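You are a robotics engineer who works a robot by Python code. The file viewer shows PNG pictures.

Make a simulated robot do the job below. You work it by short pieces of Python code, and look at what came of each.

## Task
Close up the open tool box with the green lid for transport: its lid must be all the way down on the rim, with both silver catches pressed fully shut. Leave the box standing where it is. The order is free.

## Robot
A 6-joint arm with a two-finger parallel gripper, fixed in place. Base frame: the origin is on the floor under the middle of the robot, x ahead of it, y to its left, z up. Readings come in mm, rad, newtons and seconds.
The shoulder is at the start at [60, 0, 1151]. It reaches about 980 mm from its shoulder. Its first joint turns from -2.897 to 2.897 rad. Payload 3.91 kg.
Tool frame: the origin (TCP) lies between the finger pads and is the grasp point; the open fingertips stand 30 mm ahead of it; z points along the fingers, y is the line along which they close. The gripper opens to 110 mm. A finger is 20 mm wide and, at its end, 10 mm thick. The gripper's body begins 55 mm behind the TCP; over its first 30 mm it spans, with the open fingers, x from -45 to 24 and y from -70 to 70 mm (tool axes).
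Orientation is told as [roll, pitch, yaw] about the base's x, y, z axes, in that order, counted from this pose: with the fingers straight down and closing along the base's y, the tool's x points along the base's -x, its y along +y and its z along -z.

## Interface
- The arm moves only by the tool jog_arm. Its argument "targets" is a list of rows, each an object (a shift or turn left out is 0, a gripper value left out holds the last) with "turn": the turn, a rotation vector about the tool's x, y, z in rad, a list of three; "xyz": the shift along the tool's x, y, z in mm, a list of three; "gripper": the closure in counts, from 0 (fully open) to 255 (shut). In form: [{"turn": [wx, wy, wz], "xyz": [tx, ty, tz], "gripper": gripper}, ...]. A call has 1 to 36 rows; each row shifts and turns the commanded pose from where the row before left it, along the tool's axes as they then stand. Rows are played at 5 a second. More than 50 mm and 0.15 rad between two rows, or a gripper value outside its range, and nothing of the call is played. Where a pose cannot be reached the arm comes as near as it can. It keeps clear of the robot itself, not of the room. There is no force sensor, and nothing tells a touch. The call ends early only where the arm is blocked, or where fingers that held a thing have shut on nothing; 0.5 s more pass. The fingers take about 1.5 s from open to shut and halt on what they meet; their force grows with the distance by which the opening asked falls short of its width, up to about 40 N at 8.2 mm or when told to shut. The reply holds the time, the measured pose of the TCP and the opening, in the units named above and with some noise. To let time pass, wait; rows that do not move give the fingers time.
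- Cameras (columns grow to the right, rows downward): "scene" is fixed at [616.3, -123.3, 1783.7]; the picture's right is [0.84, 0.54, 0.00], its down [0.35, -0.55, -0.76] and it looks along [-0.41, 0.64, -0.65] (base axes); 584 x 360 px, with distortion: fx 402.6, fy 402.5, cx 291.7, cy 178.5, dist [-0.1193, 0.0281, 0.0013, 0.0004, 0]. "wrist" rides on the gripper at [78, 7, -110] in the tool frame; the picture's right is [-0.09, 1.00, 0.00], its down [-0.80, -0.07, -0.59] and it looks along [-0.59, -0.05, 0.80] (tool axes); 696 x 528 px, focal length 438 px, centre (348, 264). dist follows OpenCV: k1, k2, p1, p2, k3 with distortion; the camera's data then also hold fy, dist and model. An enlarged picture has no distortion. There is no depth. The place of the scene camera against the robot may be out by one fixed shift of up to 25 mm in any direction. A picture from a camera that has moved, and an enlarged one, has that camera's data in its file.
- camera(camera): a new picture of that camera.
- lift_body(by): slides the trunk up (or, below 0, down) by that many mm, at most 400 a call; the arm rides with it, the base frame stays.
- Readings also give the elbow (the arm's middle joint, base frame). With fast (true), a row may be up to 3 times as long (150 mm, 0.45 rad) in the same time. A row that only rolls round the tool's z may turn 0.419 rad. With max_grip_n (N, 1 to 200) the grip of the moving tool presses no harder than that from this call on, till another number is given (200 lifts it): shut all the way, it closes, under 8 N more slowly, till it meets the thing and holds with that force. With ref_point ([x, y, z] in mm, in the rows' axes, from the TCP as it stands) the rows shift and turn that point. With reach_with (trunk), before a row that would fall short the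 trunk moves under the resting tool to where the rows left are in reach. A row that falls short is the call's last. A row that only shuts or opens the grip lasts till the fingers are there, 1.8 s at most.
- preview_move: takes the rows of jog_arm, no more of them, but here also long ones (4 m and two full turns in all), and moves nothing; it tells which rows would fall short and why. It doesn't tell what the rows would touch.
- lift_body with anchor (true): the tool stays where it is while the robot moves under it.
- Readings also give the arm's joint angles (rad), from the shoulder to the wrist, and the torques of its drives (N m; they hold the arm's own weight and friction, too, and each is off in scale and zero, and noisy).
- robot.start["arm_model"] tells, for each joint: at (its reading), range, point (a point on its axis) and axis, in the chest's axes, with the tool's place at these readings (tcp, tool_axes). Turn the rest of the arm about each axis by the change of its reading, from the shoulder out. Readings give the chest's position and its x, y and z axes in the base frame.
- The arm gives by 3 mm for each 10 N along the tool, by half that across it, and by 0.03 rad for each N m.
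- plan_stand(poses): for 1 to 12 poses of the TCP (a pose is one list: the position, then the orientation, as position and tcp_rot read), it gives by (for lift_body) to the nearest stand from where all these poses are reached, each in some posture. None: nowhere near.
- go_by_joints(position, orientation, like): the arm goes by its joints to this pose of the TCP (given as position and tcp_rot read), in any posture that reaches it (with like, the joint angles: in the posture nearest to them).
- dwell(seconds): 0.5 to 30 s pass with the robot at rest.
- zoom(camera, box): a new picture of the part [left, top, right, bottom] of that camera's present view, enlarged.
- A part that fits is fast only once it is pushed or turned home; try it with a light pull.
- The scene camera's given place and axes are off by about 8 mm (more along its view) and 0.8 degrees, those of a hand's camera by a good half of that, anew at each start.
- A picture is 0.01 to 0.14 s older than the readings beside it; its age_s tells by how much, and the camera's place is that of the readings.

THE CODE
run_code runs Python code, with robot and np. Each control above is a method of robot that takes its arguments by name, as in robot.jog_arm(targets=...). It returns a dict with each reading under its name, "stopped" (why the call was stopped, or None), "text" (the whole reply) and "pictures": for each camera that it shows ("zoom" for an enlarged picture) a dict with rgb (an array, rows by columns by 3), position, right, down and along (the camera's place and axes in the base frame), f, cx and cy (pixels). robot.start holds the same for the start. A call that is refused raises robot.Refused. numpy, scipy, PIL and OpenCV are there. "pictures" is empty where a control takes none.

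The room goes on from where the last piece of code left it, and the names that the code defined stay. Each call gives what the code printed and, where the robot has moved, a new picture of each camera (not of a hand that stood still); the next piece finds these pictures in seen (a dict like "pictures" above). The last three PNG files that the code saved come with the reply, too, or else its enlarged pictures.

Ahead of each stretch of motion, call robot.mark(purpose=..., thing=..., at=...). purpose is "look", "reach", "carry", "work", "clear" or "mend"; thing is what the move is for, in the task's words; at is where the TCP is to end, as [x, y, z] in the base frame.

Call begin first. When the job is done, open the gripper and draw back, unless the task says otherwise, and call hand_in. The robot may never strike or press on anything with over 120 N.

Request:
begin()

```text
The code runs in /workdir/runs/start0.
time_s: 0.0
position: [17.7, 437.0, 1399.2]
tcp_rot: [-0.001, 0.0, -0.001]
gripper_width: 109.8
joint angles: [-1.669, 0.084, 0.0, 1.433, 0.0, 1.625, 1.669]
joint torques: [0.1, -12.2, 0.39, -7.64, 0.11, 0.07, 0.01]
elbow: [53.5, 72.5, 1546.0]
trunk travel left (down, up): [-576.0, 34.0]
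chest position: [0.5, 0.1, 1151.1]
chest axes: [[1.0, 0.0, 0.0001], [0.0, 1.0, -0.0001], [-0.0001, 0.0001, 1.0]]
at 0 s; pictures: scene, wrist
```

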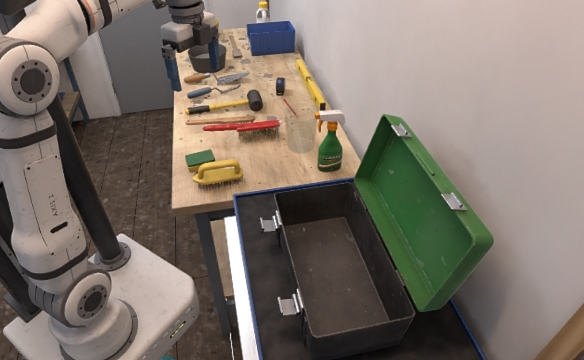

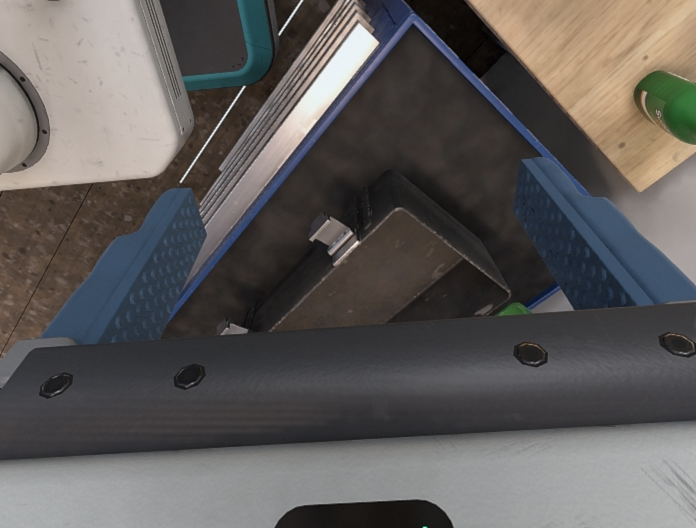

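```python
import pprint
s=robot.start
for k,v in s.items():
    if k!='pictures': print(k, v)
for c,p in s['pictures'].items():
    print(c,{k:v for k,v in p.items() if k!='rgb'})
z1=robot.zoom(camera='scene',box=[240,100,510,360])
z2=robot.zoom(camera='scene',box=[245,195,325,255])
z3=robot.zoom(camera='scene',box=[260,275,340,335])
```

```text
stopped None
text time_s: 0.0
position: [17.7, 437.0, 1399.2]
tcp_rot: [-0.001, 0.0, -0.001]
gripper_width: 109.8
joint angles: [-1.669, 0.084, 0.0, 1.433, 0.0, 1.625, 1.669]
joint torques: [0.1, -12.2, 0.39, -7.64, 0.11, 0.07, 0.01]
elbow: [53.5, 72.5, 1546.0]
trunk travel left (down, up): [-576.0, 34.0]
chest position: [0.5, 0.1, 1151.1]
chest axes: [[1.0, 0.0, 0.0001], [0.0, 1.0, -0.0001], [-0.0001, 0.0001, 1.0]]
time_s 0.0
position [17.7, 437.0, 1399.2]
tcp_rot [-0.001, 0.0, -0.001]
gripper_width 109.8
joint angles [-1.669, 0.084, 0.0, 1.433, 0.0, 1.625, 1.669]
joint torques [0.1, -12.2, 0.39, -7.64, 0.11, 0.07, 0.01]
elbow [53.5, 72.5, 1546.0]
trunk travel left (down, up) [-576.0, 34.0]
chest position [0.5, 0.1, 1151.1]
chest axes [[1.0, 0.0, 0.0001], [0.0, 1.0, -0.0001], [-0.0001, 0.0001, 1.0]]
arm_model {'at': [-1.66888, 0.0836, 0.0, 1.43239, 0.0, 1.62508, 1.66871], 'range': [[-2.86234, 2.86234], [-1.46608, 2.05949], [0.0, 0.0], [0.03491, 2.56563], [-2.86234, 2.86234], [-2.00713, 2.00713], [-3.00197, 3.00197]], 'point': [[60.1, -0.1, -159.9], [60.1, -0.1, 0.1], [59.1, 9.9, 119.7], [53.1, 70.6, 395.6], [41.8, 186.2, 439.8], [17.1, 436.2, 453.6], [17.1, 436.2, 383.6]], 'axis': [[-0.0001, 0.0001, -1.0], [-0.9952, -0.098, 0.0001], [0.0, 0.0, 0.0], [-0.9952, -0.098, 0.0001], [-0.0978, 0.9937, 0.0548], [-0.9952, -0.098, 0.0], [-0.0001, 0.0006, -1.0]], 'slides': [False, False, False, False, False, False, False], 'tcp': [17.1, 436.3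, 248.6], 'tool_axes': [[-1.0, -0.0002, 0.0001], [-0.0002, 1.0, 0.0006], [-0.0001, 0.0006, -1.0]]}
scene {'position': array([ 616.3, -123.3, 1783.7]), 'right': array([0.8443, 0.5359, 0.    ]), 'down': array([ 0.3497, -0.5509, -0.7578]), 'along': array([-0.4061,  0.6398, -0.6525]), 'f': 402.6, 'cx': 291.7, 'cy': 178.5, 'fy': 402.5, 'dist': array([-0.1193,  0.0281,  0.0013,  0.0004,  0.    ]), 'model': 'radial', 'age_s': 0.024}
wrist {'position': array([ -61.3,  443.7, 1509. ]), 'right': array([8.89e-02, 9.96e-01, 6.00e-04]), 'down': array([ 0.8002, -0.0718,  0.5954]), 'along': array([ 0.5931, -0.0525, -0.8034]), 'f': 438.4, 'cx': 348.0, 'cy': 264.0, 'age_s': 0.025}
at 0 s; pictures: 002_zoom.png, 003_zoom.png, 004_zoom.png
```

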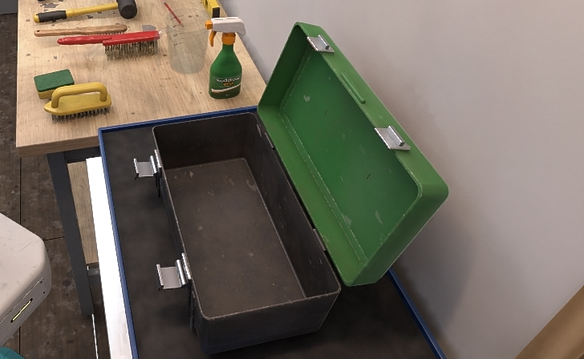

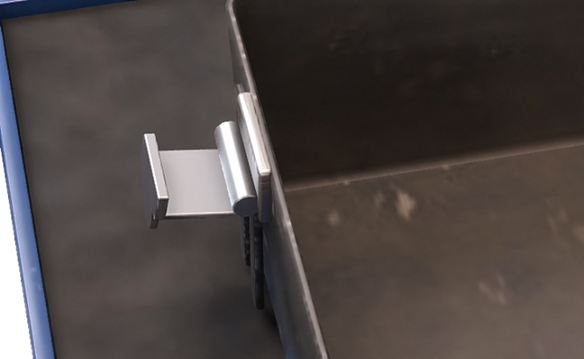

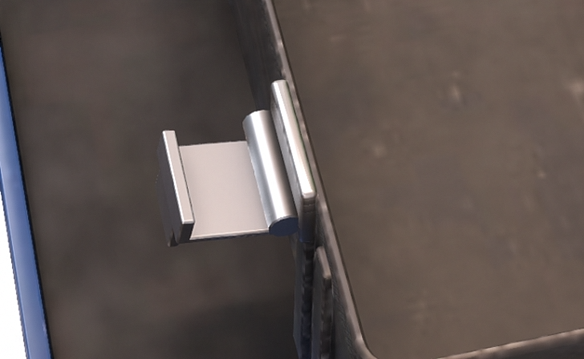

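```python
z4=robot.zoom(camera='scene',box=[420,175,510,255])
z5=robot.zoom(camera='scene',box=[365,105,445,165])
z6=robot.zoom(camera='wrist',box=[290,160,430,280])
for z in (z1,z4,z6): print({k:v for k,v in z['pictures']['zoom'].items() if k!='rgb'}, z['pictures']['zoom']['rgb'].shape)
```

```text
{'position': array([ 616.3, -123.3, 1783.7]), 'right': array([0.8443, 0.5359, 0.    ]), 'down': array([ 0.3497, -0.5509, -0.7578]), 'along': array([-0.4061,  0.6398, -0.6525]), 'f': 528.2, 'cx': 175.1, 'cy': 107.4, 'age_s': 0.024} (359, 584, 3)
{'position': array([ 616.3, -123.3, 1783.7]), 'right': array([0.8443, 0.5359, 0.    ]), 'down': array([ 0.3497, -0.5509, -0.7578]), 'along': array([-0.4061,  0.6398, -0.6525]), 'f': 1739.8, 'cx': -478.9, 'cy': 16.4, 'age_s': 0.024} (359, 584, 3)
{'position': array([ -61.3,  443.7, 1509. ]), 'right': array([8.89e-02, 9.96e-01, 6.00e-04]), 'down': array([ 0.8002, -0.0718,  0.5954]), 'along': array([ 0.5931, -0.0525, -0.8034]), 'f': 1929.0, 'cx': 295.2, 'cy': 457.6, 'age_s': 0.025} (528, 696, 3)
at 0 s; pictures: 005_zoom.png, 006_zoom.png, 007_zoom.png
```

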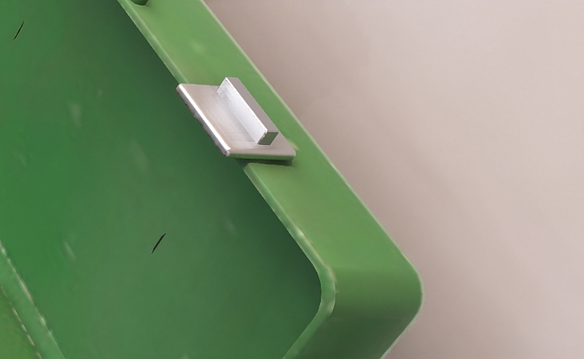

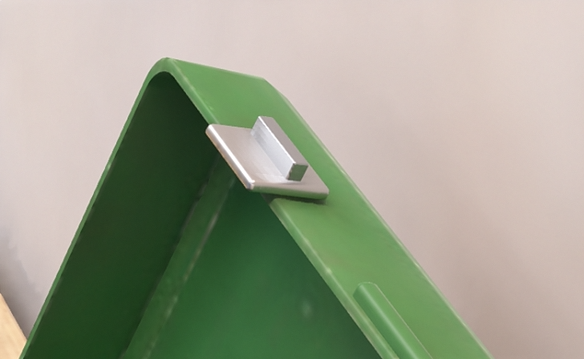

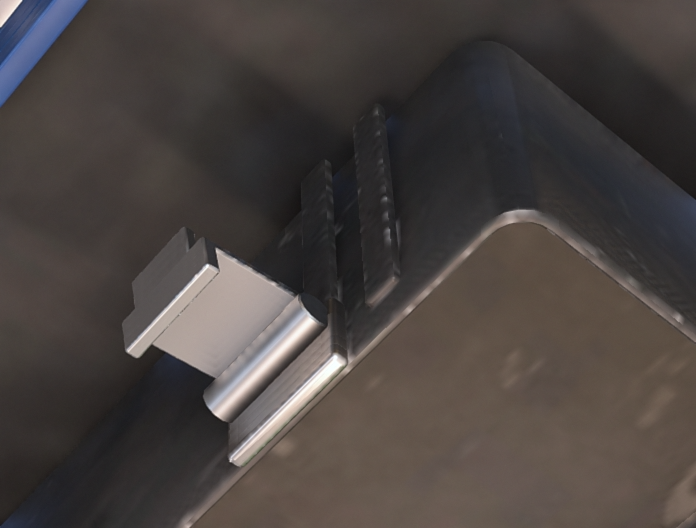

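```python
import cv2
from PIL import Image, ImageDraw
from scipy.spatial.transform import Rotation as Rot
def P(z): 
    return z['pictures']['zoom'] if 'pictures' in z else z
def ray(p,u,v):
    p=P(p)
    if 'dist' in p:
        K=np.array([[p['f'],0,p['cx']],[0,p['fy'],p['cy']],[0,0,1]])
        x,y=cv2.undistortPoints(np.array([[[u,v]]],float),K,np.array(p['dist']))[0,0]
    else:
        x=(u-p['cx'])/p['f']; y=(v-p['cy'])/p['f']
    d=x*np.array(p['right'])+y*np.array(p['down'])+np.array(p['along'])
    return np.array(p['position'],float), d/np.linalg.norm(d)
def tri(*rs):
    A=np.zeros((3,3));b=np.zeros(3)
    for o,d in rs:
        M=np.eye(3)-np.outer(d,d);A+=M;b+=M@o
    X=np.linalg.solve(A,b)
    return X,[round(float(np.linalg.norm(np.cross(X-o,d))),1) for o,d in rs]
def onz(r,z):
    o,d=r; return o+d*(z-o[2])/d[2]
def proj(p,X):
    p=P(p); X=np.atleast_2d(X)-np.array(p['position'])
    c=np.stack([X@p['right'],X@p['down'],X@p['along']],1)
    x=c[:,0]/c[:,2];y=c[:,1]/c[:,2]
    if 'dist' in p:
        k1,k2,p1,p2,k3=p['dist'];r2=x*x+y*y;g=1+k1*r2+k2*r2*r2
        x,y=x*g+2*p1*x*y+p2*(r2+2*x*x), y*g+p1*(r2+2*y*y)+2*p2*x*y
    return np.stack([p['cx']+p['f']*x,p['cy']+p['f']*y],1)
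np.set_printoptions(precision=1,suppress=True)
# catch A
print('plate top far',tri(ray(z2,245,94),ray(z6,340,360)))
print('plate top near',tri(ray(z2,265,173),ray(z6,236,461)))
print('hook far',tri(ray(z2,149,135),ray(z6,213,268)))
print('hook near',tri(ray(z2,162,197),ray(z6,131,355)))
z7=robot.zoom(camera='wrist',box=[370,180,550,330])
z8=robot.zoom(camera='scene',box=[265,165,375,235])
z9=robot.zoom(camera='scene',box=[295,270,445,360])
```

```text
plate top far (array([ 218.7,  432.9, 1091.3]), [2.7, 2.7])
plate top near (array([ 249.2,  402.1, 1090.5]), [2.4, 2.4])
hook far (array([ 193.4,  401.7, 1081.5]), [2.1, 2.1])
hook near (array([ 217.7,  376.9, 1082. ]), [1.9, 1.9])
at 0 s; pictures: 008_zoom.png, 009_zoom.png, 010_zoom.png
```

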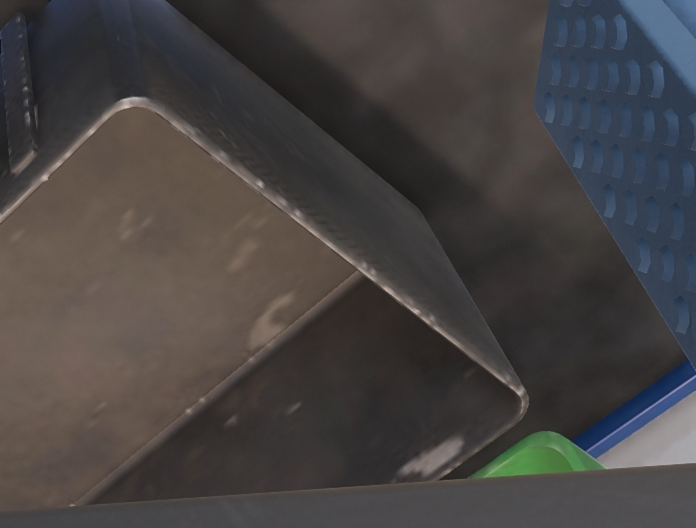

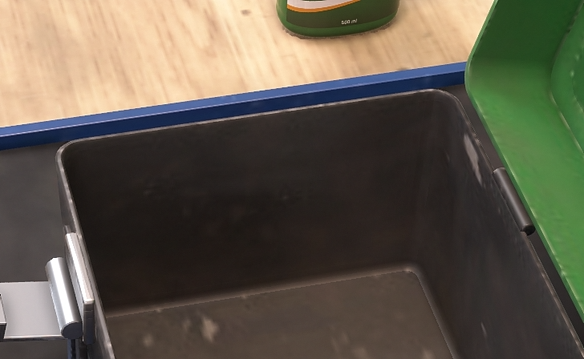

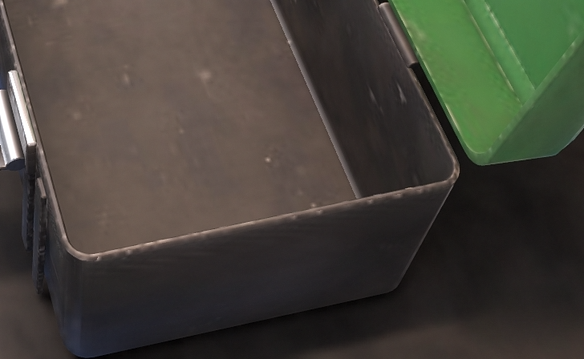

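```python
print('rim front far',tri(ray(z8,62,145),ray(z7,133,99)))
print('rim back far',tri(ray(z8,449,91),ray(z7,527,402)))
zr=1090
for n,r in dict(ff=ray(z8,62,145),bf=ray(z8,449,91),fn=ray(z9,77,256),bn=ray(z9,458,175),hingeF0=ray(z8,498,170),hingeF1=ray(z8,529,231),hingeN0=ray(z9,383,4),hingeN1=ray(z9,414,64),plB0=ray(z3,279,82),plB1=ray(z3,309,195)).items():
    print(n,onz(r,zr))
z10=robot.zoom(camera='scene',box=[340,105,460,205])
z11=robot.zoom(camera='scene',box=[390,215,510,325])
z12=robot.zoom(camera='scene',box=[395,140,475,210])
```

```text
rim front far (array([ 179.7,  481. , 1090.9]), [3.6, 3.6])
rim back far (array([ 322.1,  622.5, 1085.7]), [5.5, 5.5])
ff [ 180.1  485.7 1090. ]
bf [ 324.4  625.3 1090. ]
fn [ 458.8  204.  1090. ]
bn [ 600.5  344.9 1090. ]
hingeF0 [ 370.6  585.2 1090. ]
hingeF1 [ 400.9  554.8 1090. ]
hingeN0 [ 529.9  424.2 1090. ]
hingeN1 [ 558.4  395.9 1090. ]
plB0 [ 377.8  275.6 1090. ]
plB1 [ 409.1  243.9 1090. ]
at 0 s; pictures: 011_zoom.png, 012_zoom.png, 013_zoom.png
```

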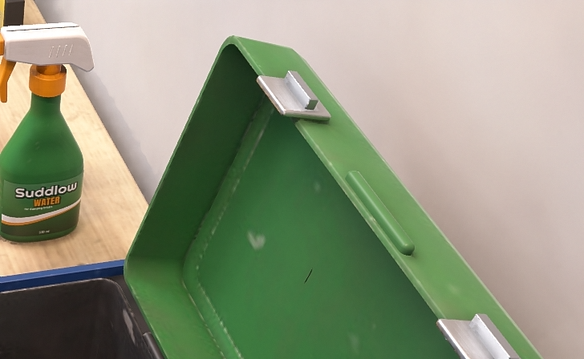

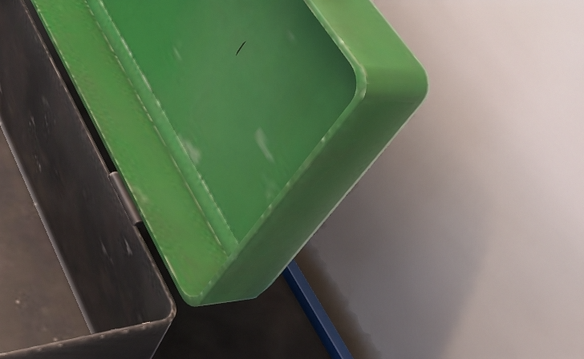

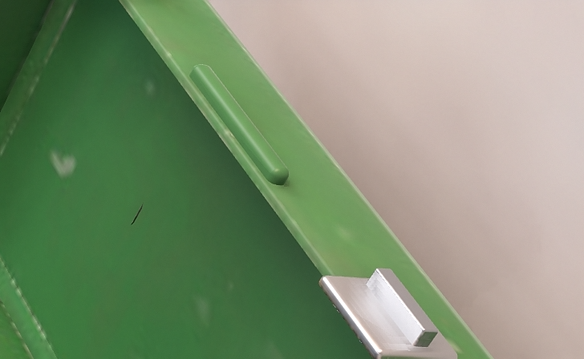

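```python
ang=np.radians(44.7)
U=np.array([np.cos(ang),np.sin(ang),0]);V=np.array([-np.sin(ang),np.cos(ang),0]);Z=np.array([0,0,1.])
C=np.array([391,415,1090.])
def B(X): X=np.asarray(X)-C; return np.array([X@U,X@V,X@Z]).T
def W(b): b=np.asarray(b,float); return C+b[...,0:1]*U+b[...,1:2]*V+b[...,2:3]*Z
def onv(r,v):
    o,d=r; return o+d*((v-(o-C)@V)/(d@V))
def onu(r,u):
    o,d=r; return o+d*((u-(o-C)@U)/(d@U))
for n,r in dict(ff=ray(z8,62,145),bf=ray(z8,449,91),fn=ray(z9,77,256),bn=ray(z9,458,175),hingeF0=ray(z8,498,170),hingeF1=ray(z8,529,231),hingeN0=ray(z9,383,4),hingeN1=ray(z9,414,64),plB0=ray(z3,279,82),plB1=ray(z3,309,195),plA0=ray(z2,245,94),plA1=ray(z2,265,173)).items():
    print(n,B(onz(r,zr)))
print('lid rim near front',B(onv(ray(z11,362,80),-198)))
print('lid top near front',B(onv(ray(z11,427,82),-198)))
print('lid rim near back',B(onv(ray(z11,192,304),-198)))
print('lid top near back',B(onv(ray(z11,256,297),-198)))
print('lid rim far front',B(onv(ray(z10,232,37),198)))
print('lid top far front',B(onv(ray(z10,292,49),198)))
print('lid rim far back',B(onv(ray(z10,125,270),198)))
print('keeper near plate bottom',B(onv(ray(z4,226,155),-134)),B(onv(ray(z4,179,87),-90)))
print('keeper near plate top',B(onv(ray(z4,295,155),-134)))
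print('keeper ledge',B(onv(ray(z4,278,132),-129)),B(onv(ray(z4,266,131),-129)),B(onv(ray(z4,270,145),-129)),B(onv(ray(z4,257,144),-129)))
print('catch B pin',B(onv(ray(z3,283,226),-131)), 'hook top',B(onv(ray(z3,193,221),-131)),B(onv(ray(z3,182,223),-131)),'hook bottom',B(onv(ray(z3,176,243),-131)))
print('robot', B([60,0,1151]),'tcp',B(s['position']))
```

```text
ff [-100.2  198.6    0. ]
bf [100.6 196.3   0. ]
fn [-100.2 -197.7    0. ]
bn [  99.6 -197.2    0. ]
hingeF0 [105.2 135.4   0. ]
hingeF1 [105.3  92.4   0. ]
hingeN0 [105.2 -91.2   0. ]
hingeN1 [ 105.6 -131.4    0. ]
plB0 [-107.5  -89.8    0. ]
plB1 [-107.5 -134.4    0. ]
plA0 [-107.   136.6    0. ]
plA1 [-107.4   92.2    0. ]
lid rim near front [ 157.2 -198.   205.8]
lid top near front [ 199.  -198.   193.8]
lid rim near back [ 108.2 -198.    10.3]
lid top near back [ 152.9 -198.     2.3]
lid rim far front [163.5 198.  200. ]
lid top far front [208.9 198.  184.8]
lid rim far back [110.1 198.    6.4]
keeper near plate bottom [ 150.  -134.   212.7] [155.2 -90.  207.6]
keeper near plate top [ 181.8 -134.   205.9]
keeper ledge [ 174.4 -129.   215.3] [ 168.7 -129.   217. ] [ 173.1 -129.   208.4] [ 166.9 -129.   210.3]
catch B pin [-115.3 -131.   -21.9] hook top [-146.2 -131.    -7.7] [-150.  -131.    -7.6] hook bottom [-152.2 -131.   -19.3]
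robot [-527.2  -62.2   61. ] tcp [-249.9  278.2  309.2]
at 0 s; pictures: none, as the robot has not moved
```

```python
sc=s['pictures']['scene'];wr=s['pictures']['wrist']
X,e=tri(ray(sc,235,197),ray(wr,413,15));print('cart front far corner',B(X),e)
zc=X[2]
print('cart back edge',B(onz(ray(z11,296,265),zc)),B(onz(ray(z11,350,355),zc)),B(onz(ray(z7,690,368),zc)))
print('cart front edge',B(onz(ray(sc,261,355),zc)))
print('box bottom',B(onv(ray(z9,85,356),-198)),B(onv(ray(z9,396,290),-198)))
X,e=tri(ray(sc,329,168),ray(wr,655,95));print('bottle base',B(X),e)
for zb in (-150,-200,-250): print(zb,'bench corner',B(onz(ray(wr,641,191),1090+zb)),B(onz(ray(wr,467,0),1090+zb)),B(onz(ray(sc,172,209),1090+zb)),B(onz(ray(sc,358,157),1090+zb)),B(onz(ray(sc,300,55),1090+zb)))
za=robot.zoom(camera='scene',box=[400,220,584,360])
zb_=robot.zoom(camera='wrist',box=[480,100,696,330])
zc_=robot.zoom(camera='scene',box=[130,0,270,110])
```

```text
cart front far corner [-201.8  334.2 -119.2] [3.5, 3.5]
cart back edge [ 260.2 -119.9 -119.2] [ 260.3 -192.9 -119.2] [ 235.6  216.8 -119.2]
cart front edge [-199.8 -155.  -119.2]
box bottom [ -91.5 -198.  -110.5] [  87.3 -198.  -114.1]
bottle base [ 130.   478.8 -187.3] [7.4, 7.4]
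-150 bench corner [ 208.8  388.4 -150. ] [-164.2  382.8 -150. ] [-388.4  356.3 -150. ] [ 237.   478.5 -150. ] [ 236.5 1348.6 -150. ]
-200 bench corner [ 253.6  392.8 -200. ] [-152.2  386.7 -200. ] [-398.5  409.5 -200. ] [ 264.  539. -200.] [ 263.5 1460.6 -200. ]
-250 bench corner [ 298.5  397.2 -250. ] [-140.1  390.6 -250. ] [-408.6  462.6 -250. ] [ 291.   599.4 -250. ] [ 290.4 1572.6 -250. ]
at 0 s; pictures: 014_zoom.png, 015_zoom.png, 016_zoom.png
```

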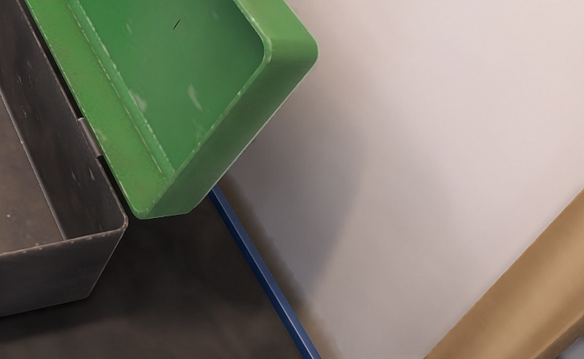

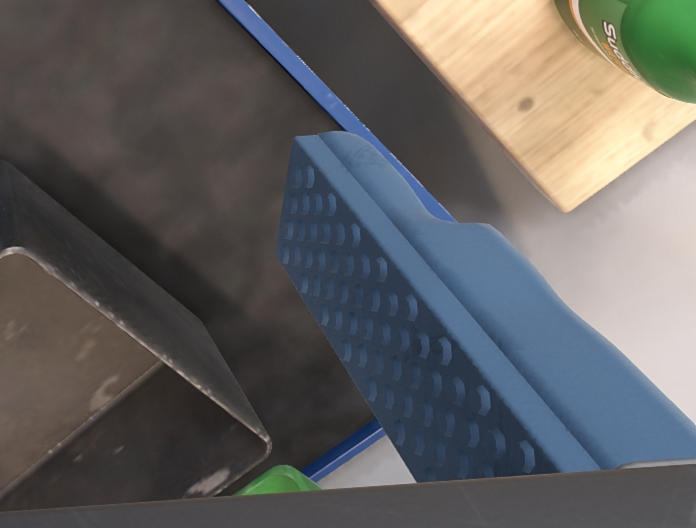

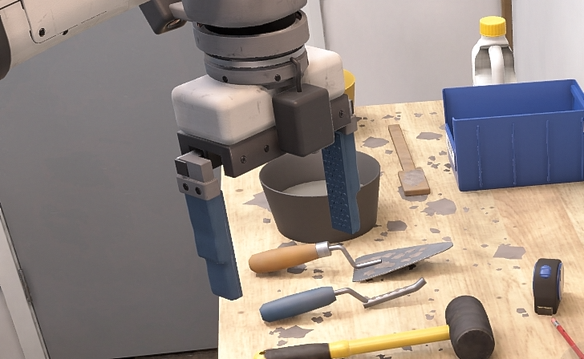

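```python
R0=np.diag([-1.,1,-1])
def Rof(rpy): return Rot.from_euler('xyz',rpy).as_matrix()@R0
def rpy(R): return Rot.from_matrix(R@R0.T).as_euler('xyz')
def Rphi(phi):
    a=np.radians(phi); z=np.sin(a)*U-np.cos(a)*Z
    return np.stack([V,np.cross(z,V),z],1)
am=s['arm_model']
def fk(q,chest=np.array([0.5,0.1,1151.1])):
    T=np.eye(4);pts=[]
    for i in range(7):
        a=np.array(am['axis'][i]);p=np.array(am['point'][i])
        pts.append(T[:3,:3]@p+T[:3,3]+chest)
        if np.linalg.norm(a)<.5: continue
        R=Rot.from_rotvec(a/np.linalg.norm(a)*(q[i]-am['at'][i])).as_matrix()
        M=np.eye(4);M[:3,:3]=R;M[:3,3]=p-R@p;T=T@M
    return T[:3,:3]@np.array(am['tcp'])+T[:3,3]+chest, T[:3,:3]@np.array(am['tool_axes']).T, np.array(pts)
from scipy.optimize import least_squares
def ik(p,R,q0,chest=np.array([0.5,0.1,1151.1])):
    def f(q):
        a,b,_=fk(q,chest); return np.r_[a-p,300*Rot.from_matrix(b.T@R).as_rotvec(),q[2]]
    r=least_squares(f,q0); return r.x,np.linalg.norm(r.fun)
print(np.array(am['range']).T.round(2).tolist())
for dz in (0,-150,-250):
  q=np.array(s['joint angles']);ch=np.array([0.5,0.1,1151.1+dz]);print(dz)
  for b,phi in [((0,130,310),5),((160,0,290),12),((178,0,195),12),((60,0,200),20),((-50,0,140),45),((-110,0,55),60),((-190,0,30),60),((-180,113,-30),60),((-150,113,15),60),((-180,-113,-30),60),((-180,-113,-30),45),((-180,113,-30),45)]:
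    q,e=ik(W(b),Rphi(phi),q,ch);pts=fk(q,ch)[2]
    print(b,phi,np.round(q,2).tolist(),round(e,2),'elbow',B(pts[3]),'wrist',B(pts[5]))
# rib on the lid
th=np.radians(105);rr=-np.cos(th)*U+np.sin(th)*Z;nn=np.sin(th)*U+np.cos(th)*Z;H=W([105,0,0])
def onr(r,d):
    o,dd=r;X=o+dd*((d-(o-H)@rr)/(dd@rr));return np.array([(X-H)@rr,(X-H)@V,(X-H)@nn])
for n,px in dict(rib0=(200,72),rib1=(279,177),rim=(250,180),top=(340,170)).items(): print(n,onr(ray(z12,*px),210))
```

```text
[[-2.86, -1.47, 0.0, 0.03, -2.86, -2.01, -3.0], [2.86, 2.06, 0.0, 2.57, 2.86, 2.01, 3.0]]
0
(0, 130, 310) 5 [-1.14, 0.38, -0.0, 1.03, -0.03, 1.65, 1.93] 0.0 elbow [-353.8    2.9  418. ] wrist [-17.8 130.  514.2]
(160, 0, 290) 12 [-0.88, 0.89, 0.0, 0.2, -0.02, 1.84, 1.66] 2.43 elbow [-193.6  -30.2  283.5] wrist [114.8  -0.2 489.2]
(178, 0, 195) 12 [-0.87, 0.75, 0.0, 0.75, -0.02, 1.44, 1.67] 0.0 elbow [-229.   -34.4  329.6] wrist [135.4   0.  395.5]
(60, 0, 200) 20 [-0.9, 0.29, -0.0, 1.49, -0.05, 1.01, 1.71] 0.0 elbow [-377.1  -44.4  433.7] wrist [-10.1   0.  392.6]
(-50, 0, 140) 45 [-0.97, -0.07, -0.0, 2.24, -0.6, 0.23, 2.29] 0.0 elbow [-515.9  -60.5  462.9] wrist [-194.9    0.   285. ]
(-110, 0, 55) 60 [-1.04, -0.01, 0.0, 2.64, 0.42, -0.56, 1.34] 0.0 elbow [-494.6  -54.2  461.7] wrist [-287.5    0.   157.5]
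(-190, 0, 30) 60 [-1.15, -0.09, 0.0, 2.86, 0.51, -0.71, 1.36] 0.0 elbow [-526.3  -62.4  463. ] wrist [-367.5    0.   132.5]
(-180, 113, -30) 60 [-1.58, 0.29, 0.0, 2.7, 0.87, -0.95, 1.44] 0.0 elbow [-421.    47.1  433. ] wrist [-357.5  113.    72.5]
(-150, 113, 15) 60 [-1.5, 0.16, -0.0, 2.62, 0.92, -0.8, 1.24] 0.0 elbow [-451.9    3.4  450.4] wrist [-327.5  113.   117.5]
(-180, -113, -30) 60 [-0.49, 0.23, -0.0, 2.88, -0.29, -1.02, 1.58] 0.0 elbow [-402.3  -99.7  441.5] wrist [-357.5 -113.    72.5]
(-180, -113, -30) 45 [-0.54, 0.07, 0.0, 2.78, -0.36, -0.5, 1.72] 0.0 elbow [-464.6  -78.1  457.9] wrist [-324.9 -113.   115. ]
(-180, 113, -30) 45 [-1.5, 0.17, -0.0, 2.62, 1.07, -0.56, 1.13] 0.0 elbow [-448.     6.   449.2] wrist [-324.9  113.   115. ]
-150
(0, 130, 310) 5 [-1.14, 0.63, -0.0, 0.2, -0.04, 2.18, 1.91] 34.31 elbow [-277.5   31.9  211.9] wrist [-46.9 119.4 490.3]
(160, 0, 290) 12 [-0.88, 0.73, -0.0, 0.2, -0.02, 1.86, 1.66] 80.88 elbow [-232.9  -33.8  183.7] wrist [ 39.2  -7.3 436. ]
(178, 0, 195) 12 [-0.87, 0.84, 0.0, 0.2, -0.02, 1.82, 1.66] 41.41 elbow [-205.   -32.1  150. ] wrist [ 92.7  -3.9 371.1]
(60, 0, 200) 20 [-0.9, 0.33, -0.0, 1.02, -0.04, 1.44, 1.69] 0.0 elbow [-360.9  -42.5  276.7] wrist [-10.1   0.  392.6]
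(-50, 0, 140) 45 [-0.97, -0.18, -0.0, 1.92, -0.22, 0.63, 1.88] 0.0 elbow [-559.5  -68.7  311.6] wrist [-194.9    0.   285. ]
(-110, 0, 55) 60 [-1.04, -0.33, 0.0, 2.4, -1.4, 0.22, 3.1] 0.0 elbow [-619.3  -86.8  301.5] wrist [-287.5    0.1  157.5]
(-190, 0, 30) 60 [-1.16, -0.54, 0.0, 2.6, -1.38, 0.33, 3.14] 0.0 elbow [-687.6 -125.9  273.9] wrist [-367.5    0.1  132.5]
(-180, 113, -30) 60 [-1.58, -0.2, -0.0, 2.57, -1.7, 0.68, 3.79] 0.0 elbow [-555.6  -92.5  310.9] wrist [-357.6  113.    72.5]
(-150, 113, 15) 60 [-1.5, -0.23, -0.0, 2.44, -1.55, 0.61, 3.54] 0.0 elbow [-566.5  -97.5  309.5] wrist [-327.6  113.1  117.5]
(-180, -113, -30) 60 [-0.49, -0.4, 0.0, 2.71, -0.92, -0.32, 2.31] 0.0 elbow [-643.9  -27.7  294. ] wrist [-357.5 -113.    72.5]
(-180, -113, -30) 45 [-0.54, -0.39, -0.0, 2.57, -2.4, -0.26, 3.82] 0.0 elbow [-640.4  -34.3  295.6] wrist [-325.  -113.   114.9]
(-180, 113, -30) 45 [-1.5, -0.22, -0.0, 2.44, -1.1, 0.55, 3.15] 0.0 elbow [-563.8  -94.8  310. ] wrist [-325.   113.1  114.9]
-250
(0, 130, 310) 5 [-1.14, 0.54, -0.0, 0.2, -0.04, 2.16, 1.9] 103.38 elbow [-304.6   22.   135.2] wrist [-99.1 100.3 435.1]
(160, 0, 290) 12 [-0.88, 0.64, 0.0, 0.2, -0.02, 1.84, 1.65] 140.98 elbow [-258.6  -36.2  109.4] wrist [-10.5 -11.9 385.3]
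(178, 0, 195) 12 [-0.87, 0.74, 0.0, 0.2, -0.02, 1.83, 1.65] 94.88 elbow [-230.7  -34.4   81.5] wrist [ 43.2  -8.4 331.7]
(60, 0, 200) 20 [-0.9, 0.63, 0.0, 0.2, -0.04, 1.95, 1.67] 5.64 elbow [-261.1  -30.3  110.9] wrist [-15.1  -0.5 388.4]
(-50, 0, 140) 45 [-0.97, 1.21, -0.0, -1.25, -0.19, 2.39, 1.56] 0.0 elbow [-145.7    9.4  -83.5] wrist [-194.9    0.   285. ]
(-110, 0, 55) 60 [-1.04, 1.46, -0.0, -1.78, -0.33, 2.41, 1.45] 0.0 elbow [-138.1   39.1 -180.8] wrist [-287.5    0.   157.5]
(-190, 0, 30) 60 [-1.15, 1.4, 0.0, -1.97, -0.65, 2.59, 1.19] 0.0 elbow [-153.7   84.  -160. ] wrist [-367.5    0.   132.5]
(-180, 113, -30) 60 [-1.58, 1.67, -0.0, -1.99, -0.98, 2.29, 1.27] 0.0 elbow [-253.4  221.1 -267.7] wrist [-357.5  113.    72.5]
(-150, 113, 15) 60 [-1.5, 1.58, -0.0, -1.85, -0.86, 2.28, 1.34] 0.0 elbow [-226.9  201.8 -229.3] wrist [-327.5  113.   117.5]
(-180, -113, -30) 60 [-0.49, 1.57, -0.0, -2.11, 0.5, 2.6, 1.86] 0.0 elbow [-143.1 -176.8 -224.6] wrist [-357.5 -113.    72.5]
(-180, -113, -30) 45 [-0.54, 1.51, -0.0, -1.96, 0.5, 2.78, 1.87] 0.0 elbow [-137.1 -159.8 -202.6] wrist [-324.9 -113.   115. ]
(-180, 113, -30) 45 [-1.5, 1.59, -0.0, -1.85, -0.95, 2.53, 1.27] 0.0 elbow [-225.5  199.6 -232.8] wrist [-324.9  113.   115. ]
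rib0 [210.   41.9  15.3]
rib1 [210.  -25.9  15. ]
rim [210.  -29.2  -0.2]
top [210.  -18.1  48.2]
at 0 s; pictures: none, as the robot has not moved
```

```python
for dz in (-40,-70,-100,-130):
  q=np.array(s['joint angles']);ch=np.array([0.5,0.1,1151.1+dz]);print(dz)
  for b,phi in [((0,80,280),12),((140,0,262),22),((160,0,195),20),((60,0,200),25),((-50,0,140),35),((-90,0,60),35),((-130,0,70),35),((-170,113,-15),28),((-130,113,35),28),((-170,-113,-15),28),((-130,-113,35),28)]:
    q0=q.copy();q0[3]=max(q0[3],.8)
    q,e=ik(W(b),Rphi(phi),q0,ch);pts=fk(q,ch)[2]
    print(b,phi,np.round(q,2).tolist(),round(e,2))
```

```text
-40
(0, 80, 280) 12 [-1.07, 0.27, -0.0, 1.18, -0.06, 1.49, 1.86] 0.0
(140, 0, 262) 22 [-0.89, 0.54, -0.0, 0.85, -0.04, 1.38, 1.68] 0.0
(160, 0, 195) 20 [-0.88, 0.58, -0.0, 0.95, -0.04, 1.27, 1.68] 0.0
(60, 0, 200) 25 [-0.9, 0.24, -0.0, 1.47, -0.06, 1.0, 1.72] 0.0
(-50, 0, 140) 35 [-0.95, -0.07, -0.0, 2.05, -0.19, 0.56, 1.87] 0.0
(-90, 0, 60) 35 [-0.97, -0.07, -0.0, 2.3, -0.34, 0.33, 2.06] 0.0
(-130, 0, 70) 35 [-1.0, -0.19, -0.0, 2.38, -0.35, 0.38, 2.08] 0.0
(-170, 113, -15) 28 [-1.37, 0.01, 0.0, 2.41, -0.74, 0.4, 2.81] 0.0
(-130, 113, 35) 28 [-1.31, 0.0, -0.0, 2.26, -0.51, 0.51, 2.5] 0.0
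(-170, -113, -15) 28 [-0.59, -0.1, -0.0, 2.54, 0.38, 0.24, 1.03] 0.0
(-130, -113, 35) 28 [-0.61, -0.1, -0.0, 2.37, 0.2, 0.4, 1.24] 0.0
-70
(0, 80, 280) 12 [-1.07, 0.29, 0.0, 1.06, -0.06, 1.59, 1.85] 0.0
(140, 0, 262) 22 [-0.89, 0.58, 0.0, 0.68, -0.04, 1.5, 1.67] 0.0
(160, 0, 195) 20 [-0.88, 0.61, 0.0, 0.83, -0.04, 1.36, 1.67] 0.0
(60, 0, 200) 25 [-0.9, 0.24, 0.0, 1.39, -0.06, 1.08, 1.71] 0.0
(-50, 0, 140) 35 [-0.95, -0.09, 0.0, 1.99, -0.17, 0.64, 1.85] 0.0
(-90, 0, 60) 35 [-0.97, -0.11, 0.0, 2.25, -0.27, 0.42, 1.98] 0.0
(-130, 0, 70) 35 [-1.0, -0.23, -0.0, 2.32, -0.28, 0.47, 2.01] 0.0
(-170, 113, -15) 28 [-1.37, -0.05, 0.0, 2.37, -0.61, 0.48, 2.66] 0.0
(-130, 113, 35) 28 [-1.31, -0.04, 0.0, 2.21, -0.44, 0.59, 2.42] 0.0
(-170, -113, -15) 28 [-0.59, -0.17, -0.0, 2.49, 0.27, 0.35, 1.15] 0.0
(-130, -113, 35) 28 [-0.61, -0.15, -0.0, 2.32, 0.16, 0.5, 1.28] 0.0
-100
(0, 80, 280) 12 [-1.07, 0.33, -0.0, 0.92, -0.06, 1.69, 1.84] 0.0
(140, 0, 262) 22 [-0.89, 0.69, -0.0, 0.39, -0.04, 1.68, 1.66] 0.0
(160, 0, 195) 20 [-0.88, 0.65, -0.0, 0.67, -0.03, 1.48, 1.67] 0.0
(60, 0, 200) 25 [-0.9, 0.25, 0.0, 1.3, -0.06, 1.16, 1.71] 0.0
(-50, 0, 140) 35 [-0.95, -0.1, 0.0, 1.92, -0.15, 0.72, 1.83] 0.0
(-90, 0, 60) 35 [-0.97, -0.15, 0.0, 2.19, -0.23, 0.51, 1.93] 0.0
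(-130, 0, 70) 35 [-1.0, -0.26, -0.0, 2.26, -0.24, 0.56, 1.96] 0.0
(-170, 113, -15) 28 [-1.37, -0.1, 0.0, 2.33, -0.52, 0.56, 2.56] 0.0
(-130, 113, 35) 28 [-1.31, -0.08, -0.0, 2.16, -0.39, 0.67, 2.36] 0.0
(-170, -113, -15) 28 [-0.59, -0.22, 0.0, 2.44, 0.21, 0.45, 1.21] 0.0
(-130, -113, 35) 28 [-0.61, -0.19, 0.0, 2.26, 0.14, 0.59, 1.31] 0.0
-130
(0, 80, 280) 12 [-1.07, 0.39, -0.0, 0.73, -0.06, 1.82, 1.84] 0.0
(140, 0, 262) 22 [-0.89, 0.75, 0.0, 0.2, -0.04, 1.79, 1.66] 13.22
(160, 0, 195) 20 [-0.88, 0.74, 0.0, 0.4, -0.03, 1.65, 1.66] 0.0
(60, 0, 200) 25 [-0.9, 0.26, -0.0, 1.2, -0.06, 1.25, 1.7] 0.0
(-50, 0, 140) 35 [-0.95, -0.11, -0.0, 1.85, -0.14, 0.8, 1.81] 0.0
(-90, 0, 60) 35 [-0.97, -0.17, -0.0, 2.13, -0.2, 0.59, 1.9] 0.0
(-130, 0, 70) 35 [-1.0, -0.28, -0.0, 2.19, -0.21, 0.64, 1.92] 0.0
(-170, 113, -15) 28 [-1.37, -0.14, 0.0, 2.28, -0.46, 0.64, 2.48] 0.0
(-130, 113, 35) 28 [-1.31, -0.11, -0.0, 2.1, -0.35, 0.75, 2.31] 0.0
(-170, -113, -15) 28 [-0.59, -0.27, -0.0, 2.39, 0.17, 0.55, 1.25] 0.0
(-130, -113, 35) 28 [-0.61, -0.22, 0.0, 2.2, 0.12, 0.68, 1.33] 0.0
at 0 s; pictures: none, as the robot has not moved
```

```python
from scipy.spatial.transform import Slerp
np.set_printoptions(precision=2,suppress=True)
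cmd={}
def setcmd(r): cmd['p']=np.array(r['position'],float); cmd['R']=Rof(r['tcp_rot'])
def rows_for(poses):
    p,R=cmd['p'].copy(),cmd['R'].copy();rows=[]
    for q in poses:
        row={'xyz':(R.T@(q[0]-p)).tolist(),'turn':Rot.from_matrix(R.T@q[1]).as_rotvec().tolist()}
        if len(q)>2 and q[2] is not None: row['gripper']=int(round(np.clip(255*(1-q[2]/110),0,255)))
        rows.append(row);p,R=q[0],q[1]
    return rows
def report(r):
    R=Rof(r['tcp_rot']);z=R[:,2]
    print('t',r['time_s'],'stop',r['stopped'],'tcp(box)',B(r['position']),'phi %.1f'%np.degrees(np.arctan2(z@U,-z[2])),'w',r['gripper_width'],'err',B(r['position'])-B(cmd['p']),'roterr',Rot.from_matrix(cmd['R'].T@R).as_rotvec().round(3).tolist())
    print(' q',r['joint angles'],'tau',r['joint torques'],'chest',r['chest position'])
def play(poses,**kw):
    global last
    last=robot.jog_arm(targets=rows_for(poses),**kw)
    cmd['p'],cmd['R']=poses[-1][0].copy(),poses[-1][1].copy()
    report(last);return last
def ease(n): 
    t=np.arange(1,n+1)/n; return t*t*(3-2*t)
def line(p0,Ra,p1,Rb,n):
    sl=Slerp([0,1],Rot.from_matrix([Ra,Rb]))
    return [(p0+(p1-p0)*e,sl(e).as_matrix()) for e in ease(n)]
goal=W([135,0,268])
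robot.mark(purpose='reach',thing='green lid of the tool box',at=goal.tolist())
r=robot.lift_body(by=-70);setcmd(r);report(r)
poses=line(cmd['p'],cmd['R'],goal,Rphi(20),16)
for p,R in poses[8:]: print(B(p+R@[0,60,30]),B(p+R@[0,-60,30]))
pv=robot.preview_move(targets=rows_for(poses));print(pv['text'])
```

```text
t 1.5 stop None tcp(box) [-250.44  278.78  239.4 ] phi -0.0 w 109.8 err [0. 0. 0.] roterr [0.0, 0.0, 0.0]
 q [-1.67, 0.084, 0.0, 1.431, 0.0, 1.625, 1.669] tau [0.17, -12.61, 0.33, -7.45, 0.11, 0.0, 0.01] chest [-0.5, 0.2, 1081.8]
[ 39.99 133.31 239.38] [-71.18  95.49 214.67]
[ 76.55 103.9  244.07] [-36.21  74.32 215.58]
[110.4   76.28 248.44] [ -3.21  54.52 216.48]
[140.45  51.44 252.34] [ 26.61  36.77 217.34]
[165.64  30.41 255.63] [ 51.98  21.74 218.11]
[184.93  14.17 258.15] [ 71.66  10.13 218.73]
[197.28   3.7  259.76] [ 84.37   2.65 219.14]
[201.64   0.   260.33] [ 88.88   0.   219.29]
every row is in reach
at 1 s; pictures: scene, wrist
```

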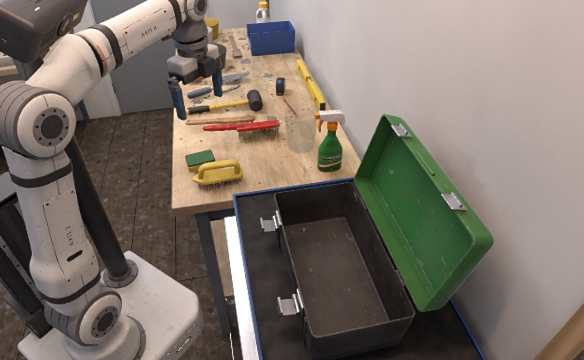

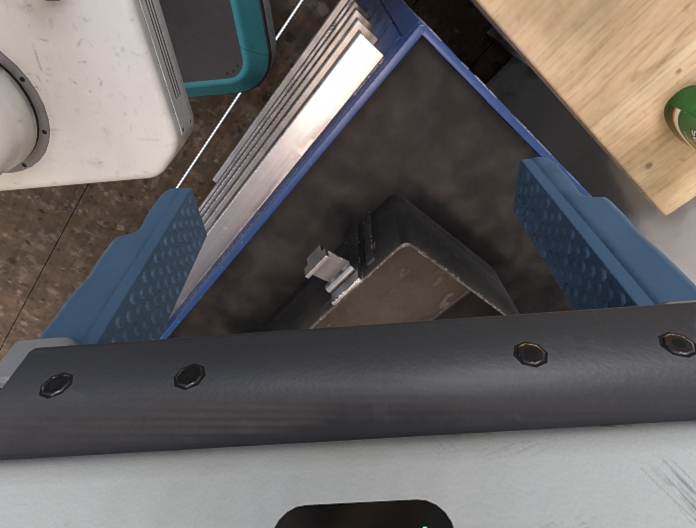

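```python
wA=robot.zoom(camera='wrist',box=[290,190,430,310])
play(poses)
pre=last
w1=robot.camera(camera='wrist')['pictures']['wrist']
s1=robot.zoom(camera='scene',box=[370,70,510,230])
```

```text
t 4.9 stop None tcp(box) [134.99   0.64 267.7 ] phi 20.1 w 109.8 err [-0.01  0.64 -0.3 ] roterr [-0.002, -0.0, 0.0]
 q [-0.885, 0.613, 0.0, 0.602, -0.037, 1.576, 1.669] tau [0.11, -22.73, 0.36, -6.89, -0.02, -0.4, 0.07] chest [-0.3, 0.4, 1081.7]
at 5 s; pictures: scene, wrist, 020_zoom.png, 023_zoom.png
```

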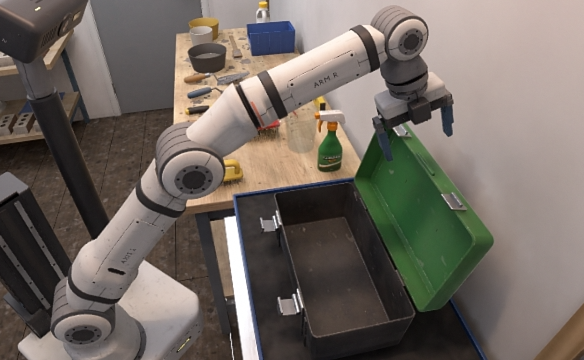

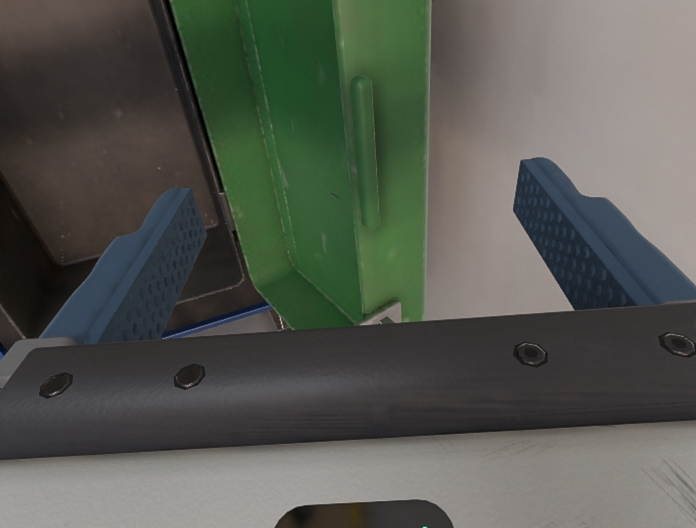

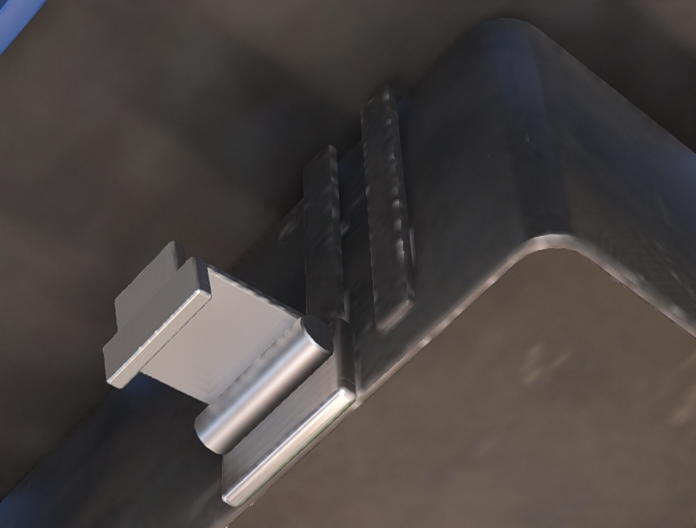

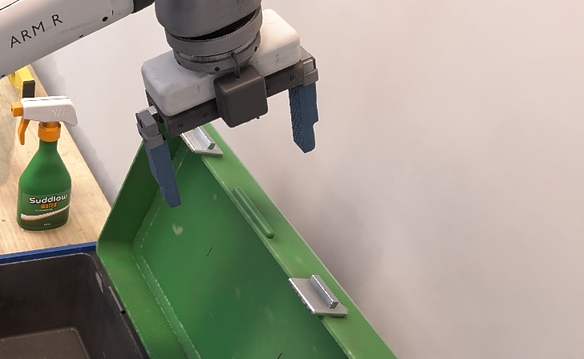

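```python
f1=robot.zoom(camera='scene',box=[368,110,465,170])
f2=robot.zoom(camera='wrist',box=[140,160,290,300])
f3=robot.zoom(camera='wrist',box=[480,135,610,245])
for zz in (f1,f2,f3):
    R=Rof(pre['tcp_rot']);p=np.array(pre['position'])
    print(proj(zz,[p+R@np.array([x,y,30]) for y in (-54.9,54.9) for x in (-10,10)]))
```

```text
[[150.01 333.74]
 [125.71 296.56]
 [470.76 199.06]
 [439.95 164.11]]
[[ 309.03  309.  ]
 [ 249.02  131.41]
 [1413.85  226.28]
 [1439.35   35.48]]
[[-1285.59   513.3 ]
 [-1361.96   287.29]
 [  120.52   408.04]
 [  152.98   165.2 ]]
at 5 s; pictures: 025_zoom.png, 026_zoom.png, 027_zoom.png
```

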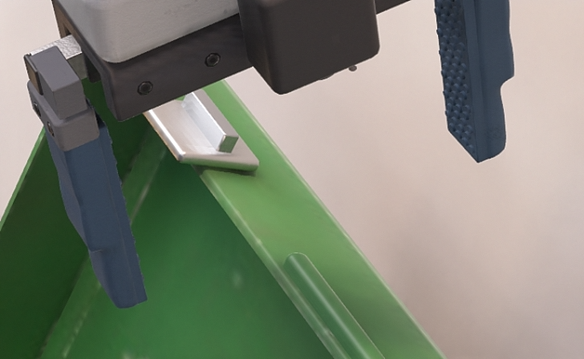

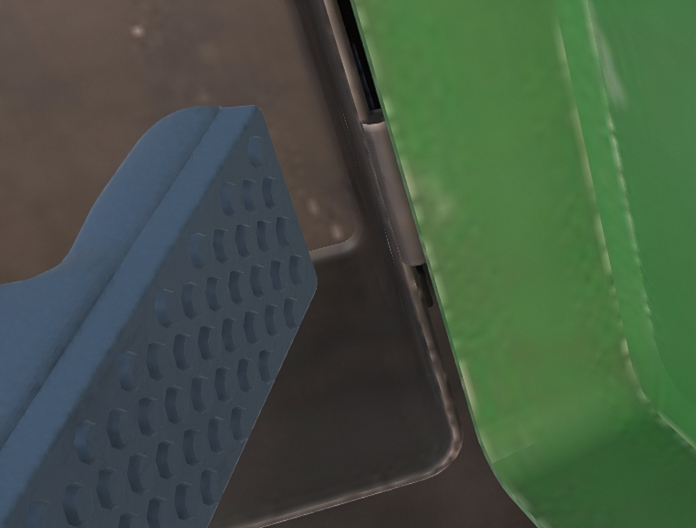

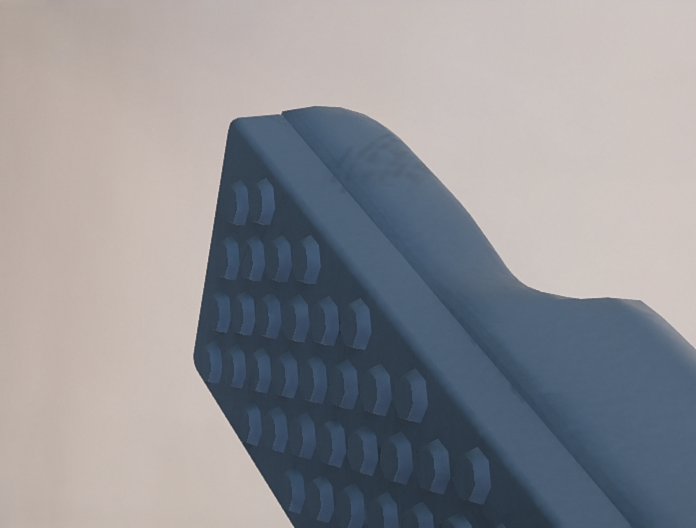

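```python
f4=robot.zoom(camera='wrist',box=[270,55,470,245])
f5=robot.zoom(camera='wrist',box=[250,240,450,345])
f6=robot.zoom(camera='wrist',box=[0,150,260,350])
```

```text
at 5 s; pictures: 028_zoom.png, 029_zoom.png, 030_zoom.png
```

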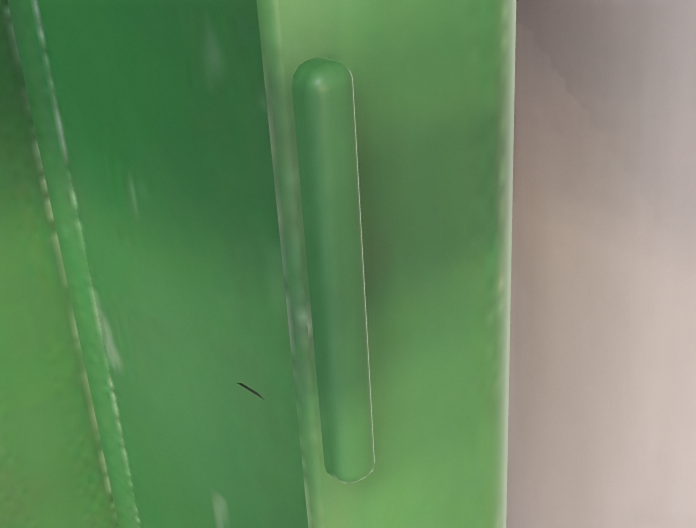

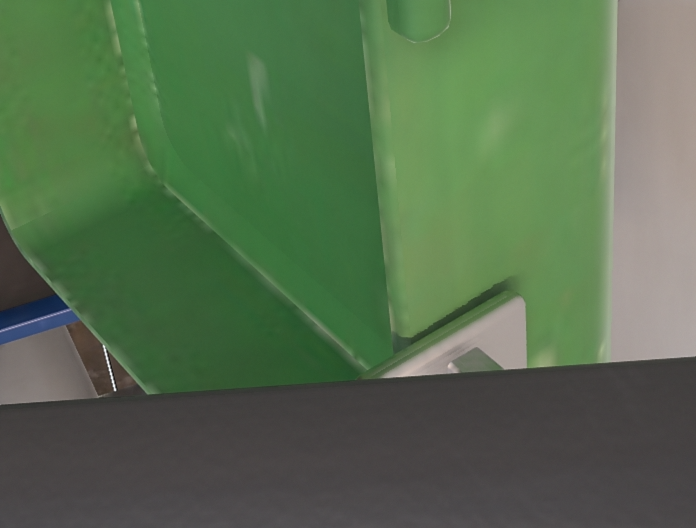

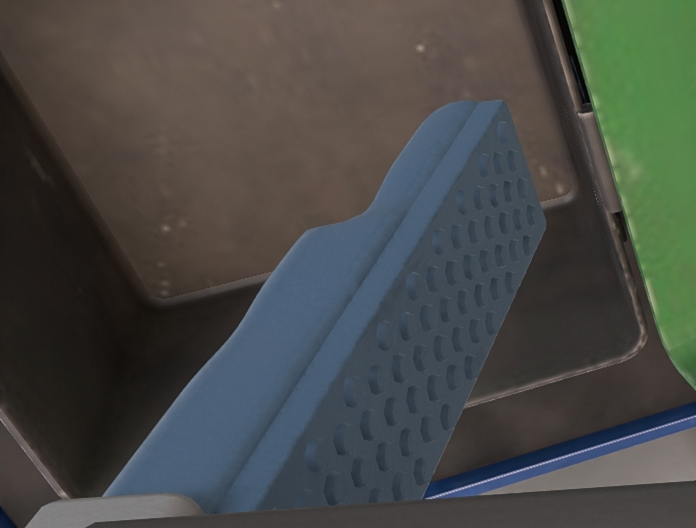

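```python
def corr(p,x):
    p=dict(P(p)); isscene=abs(p['position'][2]-1783.7)<1
    d=x[:6] if isscene else x[6:12]
    A=np.stack([p['right'],p['down'],p['along']],1)
    p['position']=np.array(p['position'])+A@d[:3]
    A=A@Rot.from_rotvec(d[3:]/1000).as_matrix()
    p['right'],p['down'],p['along']=A.T
    return p
obs=dict(
 plA0=[(z2,245,94),(z6,340,360),(wA,349,395)],
 plA1=[(z2,265,173),(z6,236,461),(wA,229,500)],
 hkA0=[(z2,149,135),(z6,213,268),(wA,205,292)],
 hkA1=[(z2,162,197),(z6,131,355),(wA,114,385)],
 ff=[(z8,62,145),(z7,133,101),(wA,553,240)],
 bf=[(z8,449,92),(z7,525,402)],
 bn=[(z9,457,175),(f2,455,460)],
 hN0=[(z9,383,4),(f2,374,124)],
 hN1=[(z9,414,62),(f2,414,264)],
 sc0=[(z12,142,205),(f4,263,399)],
 sc1=[(z12,132,224),(f4,238,383)],
 rb0=[(z12,201,74),(f4,322,87)],
 rb1=[(z12,278,175),(f4,349,460)])
Rp=Rof(pre['tcp_rot']);pp=np.array(pre['position'])
fobs=[(f1,pp,Rp,109.8,-1,-1,146,300),(f1,pp,Rp,109.8,-1,1,477,162),(f1,pp,Rp,109.8,1,1,447,129),(f2,pp,Rp,109.8,-1,-1,318,287),(f2,pp,Rp,109.8,1,-1,259,105),(f3,pp,Rp,109.8,-1,1,192,364),(f3,pp,Rp,109.8,1,1,231,118)]
def solve(x0=None):
    def pts(x): return {k:tri(*[ray(corr(z,x),u,v) for z,u,v in o])[0] for k,o in obs.items()}
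    def res(x):
        out=[x[:3]/14,x[3:6]/10,x[6:9]/3,x[9:12]/6,x[12:14]/1.0]
        X=pts(x)
        for k,o in obs.items():
            for z,u,v in o:
                a,d=ray(corr(z,x),u,v);out.append(np.cross(X[k]-a,d)/0.8)
        for z,p,R,w,sx,sy,u,v in fobs:
            a,d=ray(corr(z,x),u,v);out.append(np.cross(p+R@[10*sx,sy*(w/2+x[12]),30+x[13]]-a,d)/0.5)
        out.append([(X['ff'][2]-X['bf'][2])/.7,(X['ff'][2]-X['bn'][2])/.7])
        return np.concatenate(out)
    r=least_squares(res,np.zeros(14) if x0 is None else x0)
    return r.x,pts(r.x),r.cost
xc,X,cost=solve();print(xc,cost)
for k in X: print(k,B(X[k]),tri(*[ray(corr(z,xc),u,v) for z,u,v in obs[k]])[1])
def cray(z,u,v): return ray(corr(z,xc),u,v)
```

```text
[ 22.14  13.03   8.55   3.75 -20.67  -7.87  -7.99   2.03   1.45  -6.76
  15.11   7.79   1.25  -1.26] 764.0130901137378
plA0 [-105.91  126.76   -3.71] [0.3, 0.6, 0.5]
plA1 [-105.81   82.92   -4.18] [0.8, 0.4, 0.6]
hkA0 [-145.87  122.22  -14.34] [0.2, 0.5, 0.5]
hkA1 [-145.73   87.24  -13.52] [0.5, 0.6, 0.5]
ff [-100.23  188.73   -3.98] [0.1, 0.7, 0.6]
bf [ 98.02 189.57  -4.65] [0.2, 0.2]
bn [ 101.35 -199.95   -2.77] [1.5, 1.5]
hN0 [104.83 -97.2   -0.39] [1.0, 1.0]
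hN1 [ 105.35 -135.94    0.56] [1.6, 1.6]
sc0 [140.05 -23.12 183.17] [14.2, 14.2]
sc1 [138.07 -23.59 174.1 ] [14.6, 14.6]
rb0 [165.91  26.25 198.77] [2.1, 2.1]
rb1 [166.79 -37.44 198.69] [2.4, 2.4]
at 5 s; pictures: none, as the robot has not moved
```

```python
obs.pop('sc0');obs.pop('sc1')
xc,X,cost=solve();print(xc,cost)
for k in X: print(k,B(X[k]),tri(*[ray(corr(z,xc),u,v) for z,u,v in obs[k]])[1])
print('other scratch',[ (B(tri(cray(z4,*a),cray(f4,*b))[0]),tri(cray(z4,*a),cray(f4,*b))[1]) for a,b in [((165,234),(263,399)),((152,253),(238,383))]])
```

```text
[ 3.3  12.82  8.64  0.48 -0.67 -8.07 -4.84  1.74  2.9  -4.75  9.21  9.9
  1.05 -0.19] 10.869356024532264
plA0 [-105.29  126.31   -7.01] [0.1, 0.6, 0.6]
plA1 [-105.66   82.49   -7.19] [0.1, 0.3, 0.3]
hkA0 [-145.33  121.85  -17.71] [0.2, 0.5, 0.5]
hkA1 [-145.56   86.87  -16.64] [0.1, 0.5, 0.5]
ff [-98.91 188.31  -7.75] [0.0, 0.7, 0.7]
bf [100.12 188.38  -8.62] [0.3, 0.3]
bn [ 101.04 -201.3    -7.68] [0.0, 0.0]
hN0 [105.35 -97.98  -5.16] [0.1, 0.1]
hN1 [ 105.55 -136.94   -4.19] [0.4, 0.4]
rb0 [166.8   26.13 197.05] [0.0, 0.0]
rb1 [167.21 -37.45 196.97] [0.3, 0.3]
other scratch [(array([185.19, -81.32,  89.02]), [0.1, 0.1]), (array([182.14, -81.25,  76.77]), [0.2, 0.2])]
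at 5 s; pictures: none, as the robot has not moved
```

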